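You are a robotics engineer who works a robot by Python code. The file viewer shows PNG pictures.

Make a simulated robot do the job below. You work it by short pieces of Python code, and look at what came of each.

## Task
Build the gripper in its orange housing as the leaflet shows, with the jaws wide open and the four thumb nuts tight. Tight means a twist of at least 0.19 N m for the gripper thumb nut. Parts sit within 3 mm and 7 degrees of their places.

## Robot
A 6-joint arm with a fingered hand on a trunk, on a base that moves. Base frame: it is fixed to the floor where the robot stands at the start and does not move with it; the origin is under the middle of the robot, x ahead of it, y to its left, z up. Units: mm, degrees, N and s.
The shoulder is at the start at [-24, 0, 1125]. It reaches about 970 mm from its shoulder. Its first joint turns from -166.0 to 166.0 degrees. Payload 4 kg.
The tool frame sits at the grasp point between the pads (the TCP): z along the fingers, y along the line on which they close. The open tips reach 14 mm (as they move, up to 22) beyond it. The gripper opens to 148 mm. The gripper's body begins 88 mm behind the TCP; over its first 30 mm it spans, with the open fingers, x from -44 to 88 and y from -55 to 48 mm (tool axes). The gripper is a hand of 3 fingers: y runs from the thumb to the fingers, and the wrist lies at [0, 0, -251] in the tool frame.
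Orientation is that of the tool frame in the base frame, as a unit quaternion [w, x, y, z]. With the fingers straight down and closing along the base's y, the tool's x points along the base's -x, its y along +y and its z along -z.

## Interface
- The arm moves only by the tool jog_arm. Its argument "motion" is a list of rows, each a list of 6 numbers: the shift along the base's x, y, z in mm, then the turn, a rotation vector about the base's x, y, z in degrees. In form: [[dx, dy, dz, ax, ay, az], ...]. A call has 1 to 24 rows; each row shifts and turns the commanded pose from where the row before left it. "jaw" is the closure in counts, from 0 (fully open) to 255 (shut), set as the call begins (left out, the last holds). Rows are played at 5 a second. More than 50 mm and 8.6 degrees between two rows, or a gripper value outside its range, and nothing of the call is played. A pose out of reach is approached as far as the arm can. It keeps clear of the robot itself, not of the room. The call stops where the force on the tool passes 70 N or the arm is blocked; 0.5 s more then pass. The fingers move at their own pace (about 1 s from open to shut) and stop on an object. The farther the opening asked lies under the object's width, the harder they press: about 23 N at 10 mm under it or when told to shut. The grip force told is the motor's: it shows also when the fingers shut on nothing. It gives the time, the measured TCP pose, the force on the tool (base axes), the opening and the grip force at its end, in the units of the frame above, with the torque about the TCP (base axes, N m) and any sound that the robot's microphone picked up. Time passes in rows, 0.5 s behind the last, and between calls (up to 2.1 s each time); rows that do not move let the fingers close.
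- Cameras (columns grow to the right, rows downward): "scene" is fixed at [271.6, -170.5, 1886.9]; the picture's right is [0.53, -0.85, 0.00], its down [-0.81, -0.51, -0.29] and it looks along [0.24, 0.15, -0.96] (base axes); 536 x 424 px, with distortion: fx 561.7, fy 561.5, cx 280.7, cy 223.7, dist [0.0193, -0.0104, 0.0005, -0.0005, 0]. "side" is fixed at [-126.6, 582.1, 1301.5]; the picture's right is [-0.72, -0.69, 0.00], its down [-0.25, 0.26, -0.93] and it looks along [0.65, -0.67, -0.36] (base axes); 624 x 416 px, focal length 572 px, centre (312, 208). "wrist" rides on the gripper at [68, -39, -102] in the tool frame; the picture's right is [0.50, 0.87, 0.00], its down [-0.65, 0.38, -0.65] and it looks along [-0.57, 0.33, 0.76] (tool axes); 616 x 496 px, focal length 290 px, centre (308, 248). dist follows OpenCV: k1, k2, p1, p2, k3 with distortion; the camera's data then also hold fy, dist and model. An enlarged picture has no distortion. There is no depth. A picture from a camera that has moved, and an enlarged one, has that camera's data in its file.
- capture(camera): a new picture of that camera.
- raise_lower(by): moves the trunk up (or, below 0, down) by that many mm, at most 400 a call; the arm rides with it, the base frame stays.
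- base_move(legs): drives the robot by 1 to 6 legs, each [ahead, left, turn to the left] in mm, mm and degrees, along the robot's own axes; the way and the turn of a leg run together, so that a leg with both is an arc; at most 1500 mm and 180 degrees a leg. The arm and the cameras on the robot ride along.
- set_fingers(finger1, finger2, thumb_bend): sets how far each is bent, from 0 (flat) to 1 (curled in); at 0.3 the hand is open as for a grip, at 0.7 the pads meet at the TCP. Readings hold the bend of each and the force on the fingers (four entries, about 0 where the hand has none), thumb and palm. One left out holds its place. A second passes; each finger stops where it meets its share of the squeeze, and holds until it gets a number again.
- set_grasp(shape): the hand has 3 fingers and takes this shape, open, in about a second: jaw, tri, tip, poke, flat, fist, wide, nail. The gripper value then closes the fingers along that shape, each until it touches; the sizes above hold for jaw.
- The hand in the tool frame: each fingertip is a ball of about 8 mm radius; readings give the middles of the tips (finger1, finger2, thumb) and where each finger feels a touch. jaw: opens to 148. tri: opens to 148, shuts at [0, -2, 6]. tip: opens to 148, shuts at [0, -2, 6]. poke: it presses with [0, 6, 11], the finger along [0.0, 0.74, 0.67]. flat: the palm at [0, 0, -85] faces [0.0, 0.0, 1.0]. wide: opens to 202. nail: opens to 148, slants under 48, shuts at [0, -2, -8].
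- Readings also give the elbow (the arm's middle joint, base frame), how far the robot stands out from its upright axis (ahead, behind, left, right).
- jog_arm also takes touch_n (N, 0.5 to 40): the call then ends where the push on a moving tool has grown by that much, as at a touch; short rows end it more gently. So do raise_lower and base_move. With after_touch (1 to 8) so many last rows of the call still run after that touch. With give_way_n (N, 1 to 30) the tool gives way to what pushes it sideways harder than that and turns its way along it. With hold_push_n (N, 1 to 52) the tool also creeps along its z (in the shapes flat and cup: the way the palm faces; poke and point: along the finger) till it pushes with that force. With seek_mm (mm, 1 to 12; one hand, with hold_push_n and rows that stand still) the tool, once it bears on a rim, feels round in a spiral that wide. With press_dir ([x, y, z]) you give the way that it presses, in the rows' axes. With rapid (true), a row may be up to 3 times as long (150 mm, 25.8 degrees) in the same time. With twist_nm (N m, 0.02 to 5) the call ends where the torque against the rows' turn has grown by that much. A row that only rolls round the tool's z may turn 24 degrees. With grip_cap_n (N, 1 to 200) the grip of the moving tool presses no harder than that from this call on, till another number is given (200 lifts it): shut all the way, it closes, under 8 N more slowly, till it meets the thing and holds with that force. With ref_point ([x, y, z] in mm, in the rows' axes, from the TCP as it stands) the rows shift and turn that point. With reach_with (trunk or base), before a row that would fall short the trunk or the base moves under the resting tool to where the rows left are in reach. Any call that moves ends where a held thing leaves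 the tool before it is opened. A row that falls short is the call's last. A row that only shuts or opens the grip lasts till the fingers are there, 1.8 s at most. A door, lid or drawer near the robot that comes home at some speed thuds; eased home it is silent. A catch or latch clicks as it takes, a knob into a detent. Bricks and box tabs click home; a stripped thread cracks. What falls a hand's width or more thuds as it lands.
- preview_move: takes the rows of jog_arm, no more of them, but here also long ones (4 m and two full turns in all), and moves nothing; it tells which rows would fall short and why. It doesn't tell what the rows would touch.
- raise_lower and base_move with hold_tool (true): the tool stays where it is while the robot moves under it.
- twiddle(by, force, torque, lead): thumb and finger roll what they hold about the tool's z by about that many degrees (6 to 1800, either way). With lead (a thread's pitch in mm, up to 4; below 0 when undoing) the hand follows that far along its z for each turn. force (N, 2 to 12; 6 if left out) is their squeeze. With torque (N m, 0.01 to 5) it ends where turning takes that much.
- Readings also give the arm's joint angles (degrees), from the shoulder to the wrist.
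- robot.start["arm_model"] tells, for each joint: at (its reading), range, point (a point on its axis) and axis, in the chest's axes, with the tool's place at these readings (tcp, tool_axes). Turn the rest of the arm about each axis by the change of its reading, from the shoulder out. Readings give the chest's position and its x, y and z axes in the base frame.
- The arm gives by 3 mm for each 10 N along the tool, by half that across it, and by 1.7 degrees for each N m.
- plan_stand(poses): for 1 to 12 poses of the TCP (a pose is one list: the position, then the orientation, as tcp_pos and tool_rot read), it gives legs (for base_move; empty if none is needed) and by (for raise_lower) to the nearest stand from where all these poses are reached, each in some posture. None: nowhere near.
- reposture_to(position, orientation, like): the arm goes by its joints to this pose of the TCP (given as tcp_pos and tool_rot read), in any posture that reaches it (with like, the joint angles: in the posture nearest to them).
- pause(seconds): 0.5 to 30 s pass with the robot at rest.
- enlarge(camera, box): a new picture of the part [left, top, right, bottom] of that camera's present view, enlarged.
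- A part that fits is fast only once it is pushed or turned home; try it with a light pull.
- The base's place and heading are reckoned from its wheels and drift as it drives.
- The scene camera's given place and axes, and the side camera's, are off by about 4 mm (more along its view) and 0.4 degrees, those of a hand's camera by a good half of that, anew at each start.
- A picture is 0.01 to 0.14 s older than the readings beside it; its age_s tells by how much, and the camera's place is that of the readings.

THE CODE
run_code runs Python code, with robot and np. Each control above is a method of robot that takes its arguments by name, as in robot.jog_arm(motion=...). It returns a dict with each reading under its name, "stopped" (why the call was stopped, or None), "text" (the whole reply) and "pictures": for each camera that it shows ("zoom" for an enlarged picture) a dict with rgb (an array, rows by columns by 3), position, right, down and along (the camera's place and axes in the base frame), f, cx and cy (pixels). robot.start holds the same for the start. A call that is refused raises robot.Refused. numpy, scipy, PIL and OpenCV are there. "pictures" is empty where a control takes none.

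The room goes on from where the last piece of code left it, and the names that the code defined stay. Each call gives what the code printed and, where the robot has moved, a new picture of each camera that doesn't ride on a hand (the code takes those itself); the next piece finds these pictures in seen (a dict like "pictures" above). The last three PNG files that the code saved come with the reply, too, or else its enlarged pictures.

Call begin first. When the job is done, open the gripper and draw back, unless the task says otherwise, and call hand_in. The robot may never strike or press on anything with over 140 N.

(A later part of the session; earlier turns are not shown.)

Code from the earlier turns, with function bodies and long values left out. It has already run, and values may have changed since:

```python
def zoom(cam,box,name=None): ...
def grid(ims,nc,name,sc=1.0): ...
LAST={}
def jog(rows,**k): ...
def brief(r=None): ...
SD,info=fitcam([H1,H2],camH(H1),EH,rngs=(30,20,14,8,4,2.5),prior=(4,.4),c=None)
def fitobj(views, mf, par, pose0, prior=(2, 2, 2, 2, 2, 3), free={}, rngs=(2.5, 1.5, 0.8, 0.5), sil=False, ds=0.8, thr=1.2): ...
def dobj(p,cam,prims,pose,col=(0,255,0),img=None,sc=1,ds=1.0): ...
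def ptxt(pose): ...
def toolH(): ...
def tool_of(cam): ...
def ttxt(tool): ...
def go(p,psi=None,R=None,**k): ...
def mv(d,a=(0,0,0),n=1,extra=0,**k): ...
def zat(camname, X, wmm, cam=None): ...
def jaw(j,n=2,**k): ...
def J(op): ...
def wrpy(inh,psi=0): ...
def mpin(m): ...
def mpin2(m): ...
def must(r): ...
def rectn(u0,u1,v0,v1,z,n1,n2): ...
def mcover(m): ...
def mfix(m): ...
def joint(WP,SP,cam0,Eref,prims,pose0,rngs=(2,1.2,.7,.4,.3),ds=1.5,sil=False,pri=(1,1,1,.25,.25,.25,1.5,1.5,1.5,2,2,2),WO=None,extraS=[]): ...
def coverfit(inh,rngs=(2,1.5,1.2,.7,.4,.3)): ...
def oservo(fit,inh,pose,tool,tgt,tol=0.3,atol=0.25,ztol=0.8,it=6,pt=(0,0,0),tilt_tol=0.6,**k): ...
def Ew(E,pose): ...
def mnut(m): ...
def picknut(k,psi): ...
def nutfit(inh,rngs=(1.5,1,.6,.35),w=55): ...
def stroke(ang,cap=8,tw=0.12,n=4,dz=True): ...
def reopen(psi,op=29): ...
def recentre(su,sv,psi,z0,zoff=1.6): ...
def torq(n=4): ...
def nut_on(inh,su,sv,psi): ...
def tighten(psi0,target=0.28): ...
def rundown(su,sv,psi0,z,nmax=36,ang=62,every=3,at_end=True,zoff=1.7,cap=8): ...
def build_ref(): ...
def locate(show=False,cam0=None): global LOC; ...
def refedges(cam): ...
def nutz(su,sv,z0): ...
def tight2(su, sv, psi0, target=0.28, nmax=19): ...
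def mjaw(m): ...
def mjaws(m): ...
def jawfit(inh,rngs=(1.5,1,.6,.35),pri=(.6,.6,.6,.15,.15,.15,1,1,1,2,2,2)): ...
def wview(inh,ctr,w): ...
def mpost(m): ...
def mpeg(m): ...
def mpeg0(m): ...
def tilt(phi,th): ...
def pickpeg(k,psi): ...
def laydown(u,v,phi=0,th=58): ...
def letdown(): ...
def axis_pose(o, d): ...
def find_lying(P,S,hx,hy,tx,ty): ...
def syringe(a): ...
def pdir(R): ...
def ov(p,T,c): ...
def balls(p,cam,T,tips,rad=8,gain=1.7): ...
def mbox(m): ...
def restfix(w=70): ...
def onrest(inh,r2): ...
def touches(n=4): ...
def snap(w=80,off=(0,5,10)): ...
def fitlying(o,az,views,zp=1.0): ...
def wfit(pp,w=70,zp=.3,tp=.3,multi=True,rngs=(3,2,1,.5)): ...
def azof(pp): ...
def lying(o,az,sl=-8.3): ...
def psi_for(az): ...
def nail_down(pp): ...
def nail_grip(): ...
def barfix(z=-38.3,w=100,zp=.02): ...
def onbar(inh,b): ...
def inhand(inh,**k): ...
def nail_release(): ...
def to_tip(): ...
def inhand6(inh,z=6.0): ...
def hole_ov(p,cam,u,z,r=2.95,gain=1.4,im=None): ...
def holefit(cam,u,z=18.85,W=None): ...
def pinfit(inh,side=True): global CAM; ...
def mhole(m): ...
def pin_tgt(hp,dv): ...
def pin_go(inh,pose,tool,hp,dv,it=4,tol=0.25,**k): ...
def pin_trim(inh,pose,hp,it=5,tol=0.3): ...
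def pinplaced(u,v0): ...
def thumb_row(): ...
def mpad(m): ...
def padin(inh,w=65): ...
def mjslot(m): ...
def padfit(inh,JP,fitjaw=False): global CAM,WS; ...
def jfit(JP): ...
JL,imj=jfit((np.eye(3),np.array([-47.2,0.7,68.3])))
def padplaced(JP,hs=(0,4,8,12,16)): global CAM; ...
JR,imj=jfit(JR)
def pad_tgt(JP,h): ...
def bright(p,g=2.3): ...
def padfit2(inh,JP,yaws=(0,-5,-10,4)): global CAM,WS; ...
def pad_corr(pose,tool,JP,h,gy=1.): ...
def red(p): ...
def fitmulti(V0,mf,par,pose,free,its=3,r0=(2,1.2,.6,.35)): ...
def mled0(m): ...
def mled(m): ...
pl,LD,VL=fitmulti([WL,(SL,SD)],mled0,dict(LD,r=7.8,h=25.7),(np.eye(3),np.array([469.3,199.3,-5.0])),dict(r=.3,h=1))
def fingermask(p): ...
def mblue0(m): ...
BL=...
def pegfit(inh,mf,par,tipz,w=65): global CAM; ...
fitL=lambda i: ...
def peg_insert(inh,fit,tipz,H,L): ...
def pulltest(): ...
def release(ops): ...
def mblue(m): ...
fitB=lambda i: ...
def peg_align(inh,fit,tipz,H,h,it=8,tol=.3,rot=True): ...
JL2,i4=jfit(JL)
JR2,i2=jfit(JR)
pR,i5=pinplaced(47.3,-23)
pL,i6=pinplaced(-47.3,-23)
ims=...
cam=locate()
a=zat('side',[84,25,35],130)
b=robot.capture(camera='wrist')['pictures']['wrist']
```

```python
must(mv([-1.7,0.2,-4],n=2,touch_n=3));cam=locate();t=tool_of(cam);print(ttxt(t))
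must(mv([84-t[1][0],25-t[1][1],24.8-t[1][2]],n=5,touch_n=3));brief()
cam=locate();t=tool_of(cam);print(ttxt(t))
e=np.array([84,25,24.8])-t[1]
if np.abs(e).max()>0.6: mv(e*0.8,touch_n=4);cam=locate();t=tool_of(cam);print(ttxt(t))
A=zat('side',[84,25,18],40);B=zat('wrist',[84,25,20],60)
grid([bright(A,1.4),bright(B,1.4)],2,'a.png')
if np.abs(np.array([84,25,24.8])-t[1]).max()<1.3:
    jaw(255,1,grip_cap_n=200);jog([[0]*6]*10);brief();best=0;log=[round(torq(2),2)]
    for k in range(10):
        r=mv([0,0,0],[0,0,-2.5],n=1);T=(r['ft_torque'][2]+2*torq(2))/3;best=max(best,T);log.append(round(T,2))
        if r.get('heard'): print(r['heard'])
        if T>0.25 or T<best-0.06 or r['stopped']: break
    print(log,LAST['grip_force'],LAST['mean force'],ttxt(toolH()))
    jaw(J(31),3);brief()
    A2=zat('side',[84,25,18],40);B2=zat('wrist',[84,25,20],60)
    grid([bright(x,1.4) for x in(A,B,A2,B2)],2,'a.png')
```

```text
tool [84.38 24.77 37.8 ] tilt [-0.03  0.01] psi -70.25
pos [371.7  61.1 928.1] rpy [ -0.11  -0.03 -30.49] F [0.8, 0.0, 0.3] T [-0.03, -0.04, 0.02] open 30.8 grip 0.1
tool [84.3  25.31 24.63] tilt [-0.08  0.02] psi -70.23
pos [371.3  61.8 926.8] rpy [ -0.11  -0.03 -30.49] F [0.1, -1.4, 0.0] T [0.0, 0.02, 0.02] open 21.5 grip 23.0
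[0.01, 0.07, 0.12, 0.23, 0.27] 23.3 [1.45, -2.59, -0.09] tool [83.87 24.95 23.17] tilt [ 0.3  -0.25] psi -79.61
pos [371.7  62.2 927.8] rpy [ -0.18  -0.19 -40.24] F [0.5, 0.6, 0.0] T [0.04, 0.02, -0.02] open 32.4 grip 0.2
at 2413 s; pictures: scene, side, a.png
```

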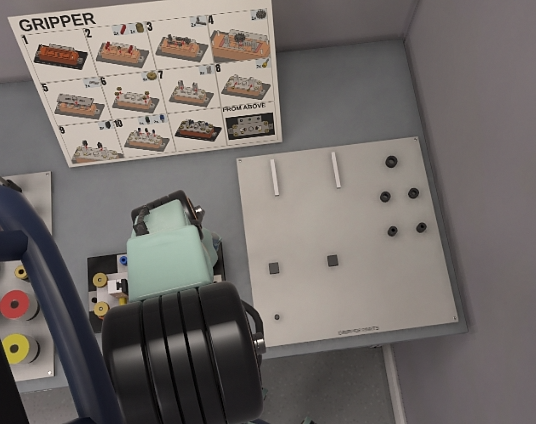

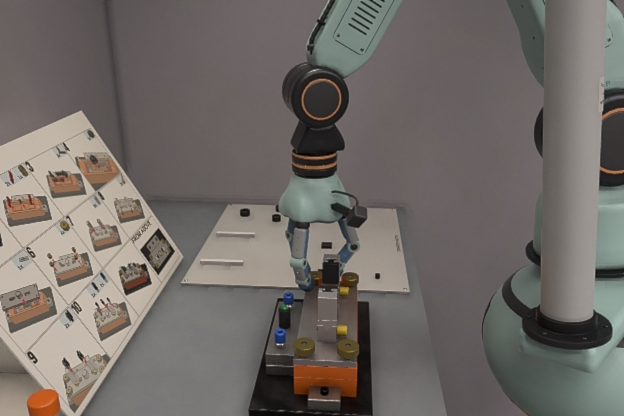

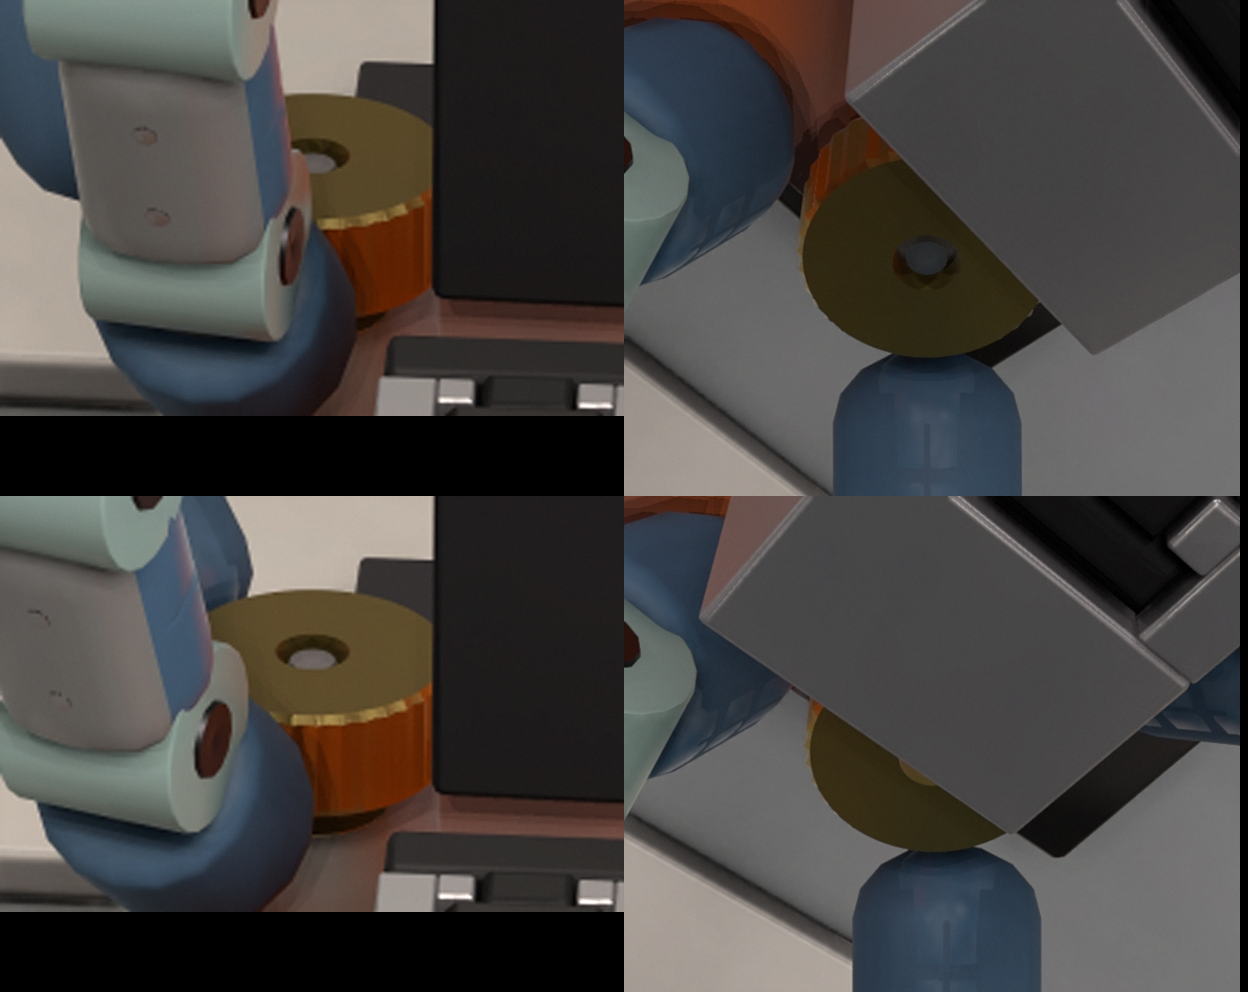

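```python
must(mv([0,0,20],n=5,touch_n=4));must(mv([4,4,75],n=4,touch_n=4));brief()
must(go([50,10,125],-150));CAM=locate();JR3,i2=jfit(JR2)
must(go([-40,10,125],-150));CAM=locate();JL3,i2=jfit(JL2)
must(go([-20,0,200],-150));must(go([300,0,200],-120))
r=robot.set_grasp(shape='jaw');r=jaw(0,5,grip_cap_n=200);brief()
a=zoom('scene',[80,225,240,335]);b=zat('side',[0,10,15],230);c=zoom('scene',[0,160,120,400]);d=zoom('scene',[215,100,285,150])
grid([a,b,c,d],2,'a.png',1.3)
```

```text
pos [ 377.5   59.9 1023.5] rpy [ -0.18  -0.19 -40.24] F [-0.1, -0.2, -0.4] T [0.0, 0.0, 0.03] open 32.4 grip 0.1
jaw t=[47.98  0.11 67.84] rpy=[ -0.23   0.4  178.59] n=394 inl=339 med=0.07
jaw t=[-47.11   0.33  68.06] rpy=[0.33 0.29 0.85] n=389 inl=353 med=0.05
pos [ 490.  -122.2 1103.2] rpy [  0.38  -0.28 -79.86] F [1.0, -0.8, 1.2] T [-0.04, -0.02, -0.03] open 147.1 grip 0.0
at 2428 s; pictures: scene, side, a.png
```

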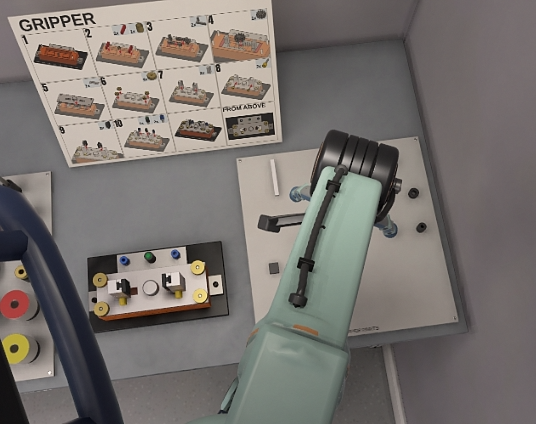

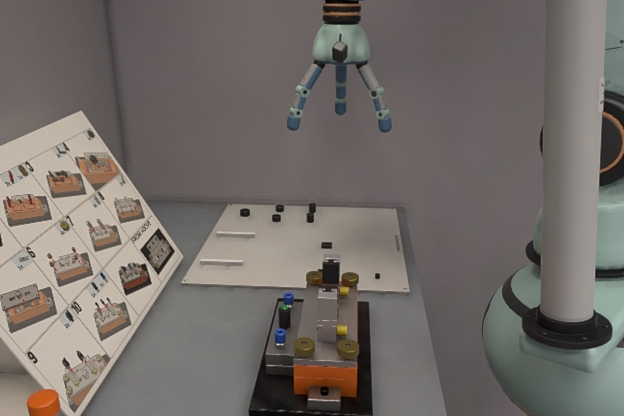

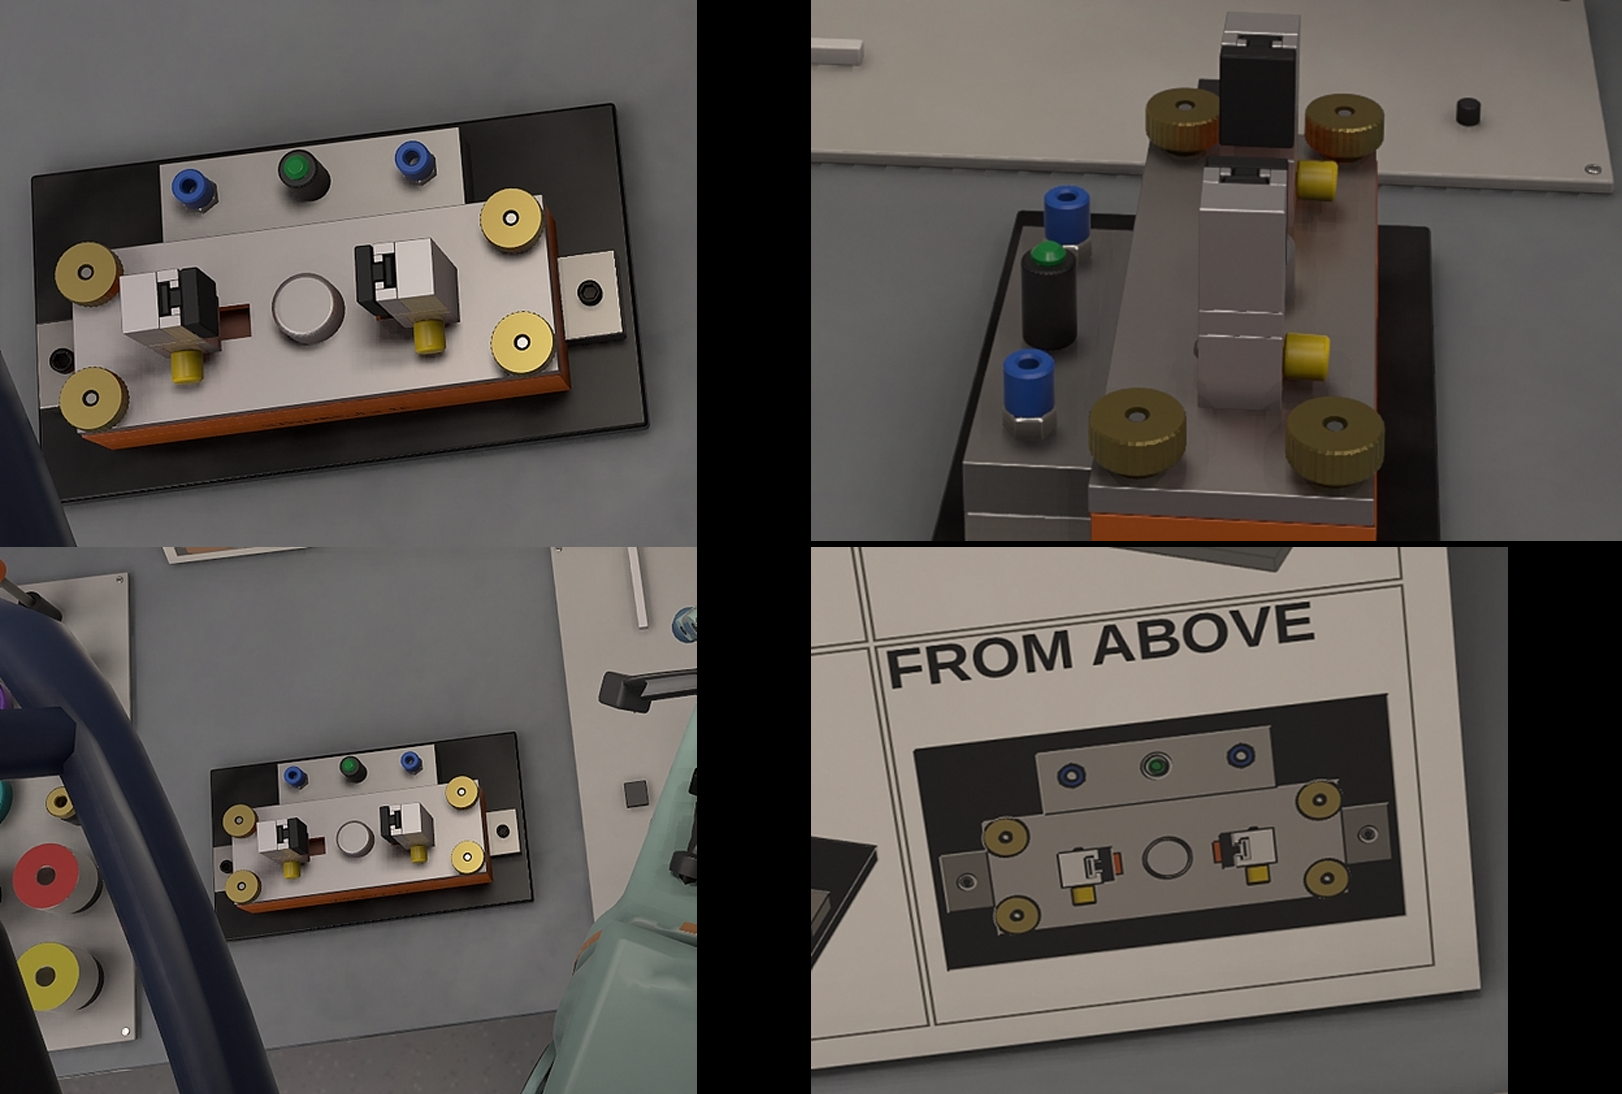

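Request:
hand_in()

```text
Handed in.
```

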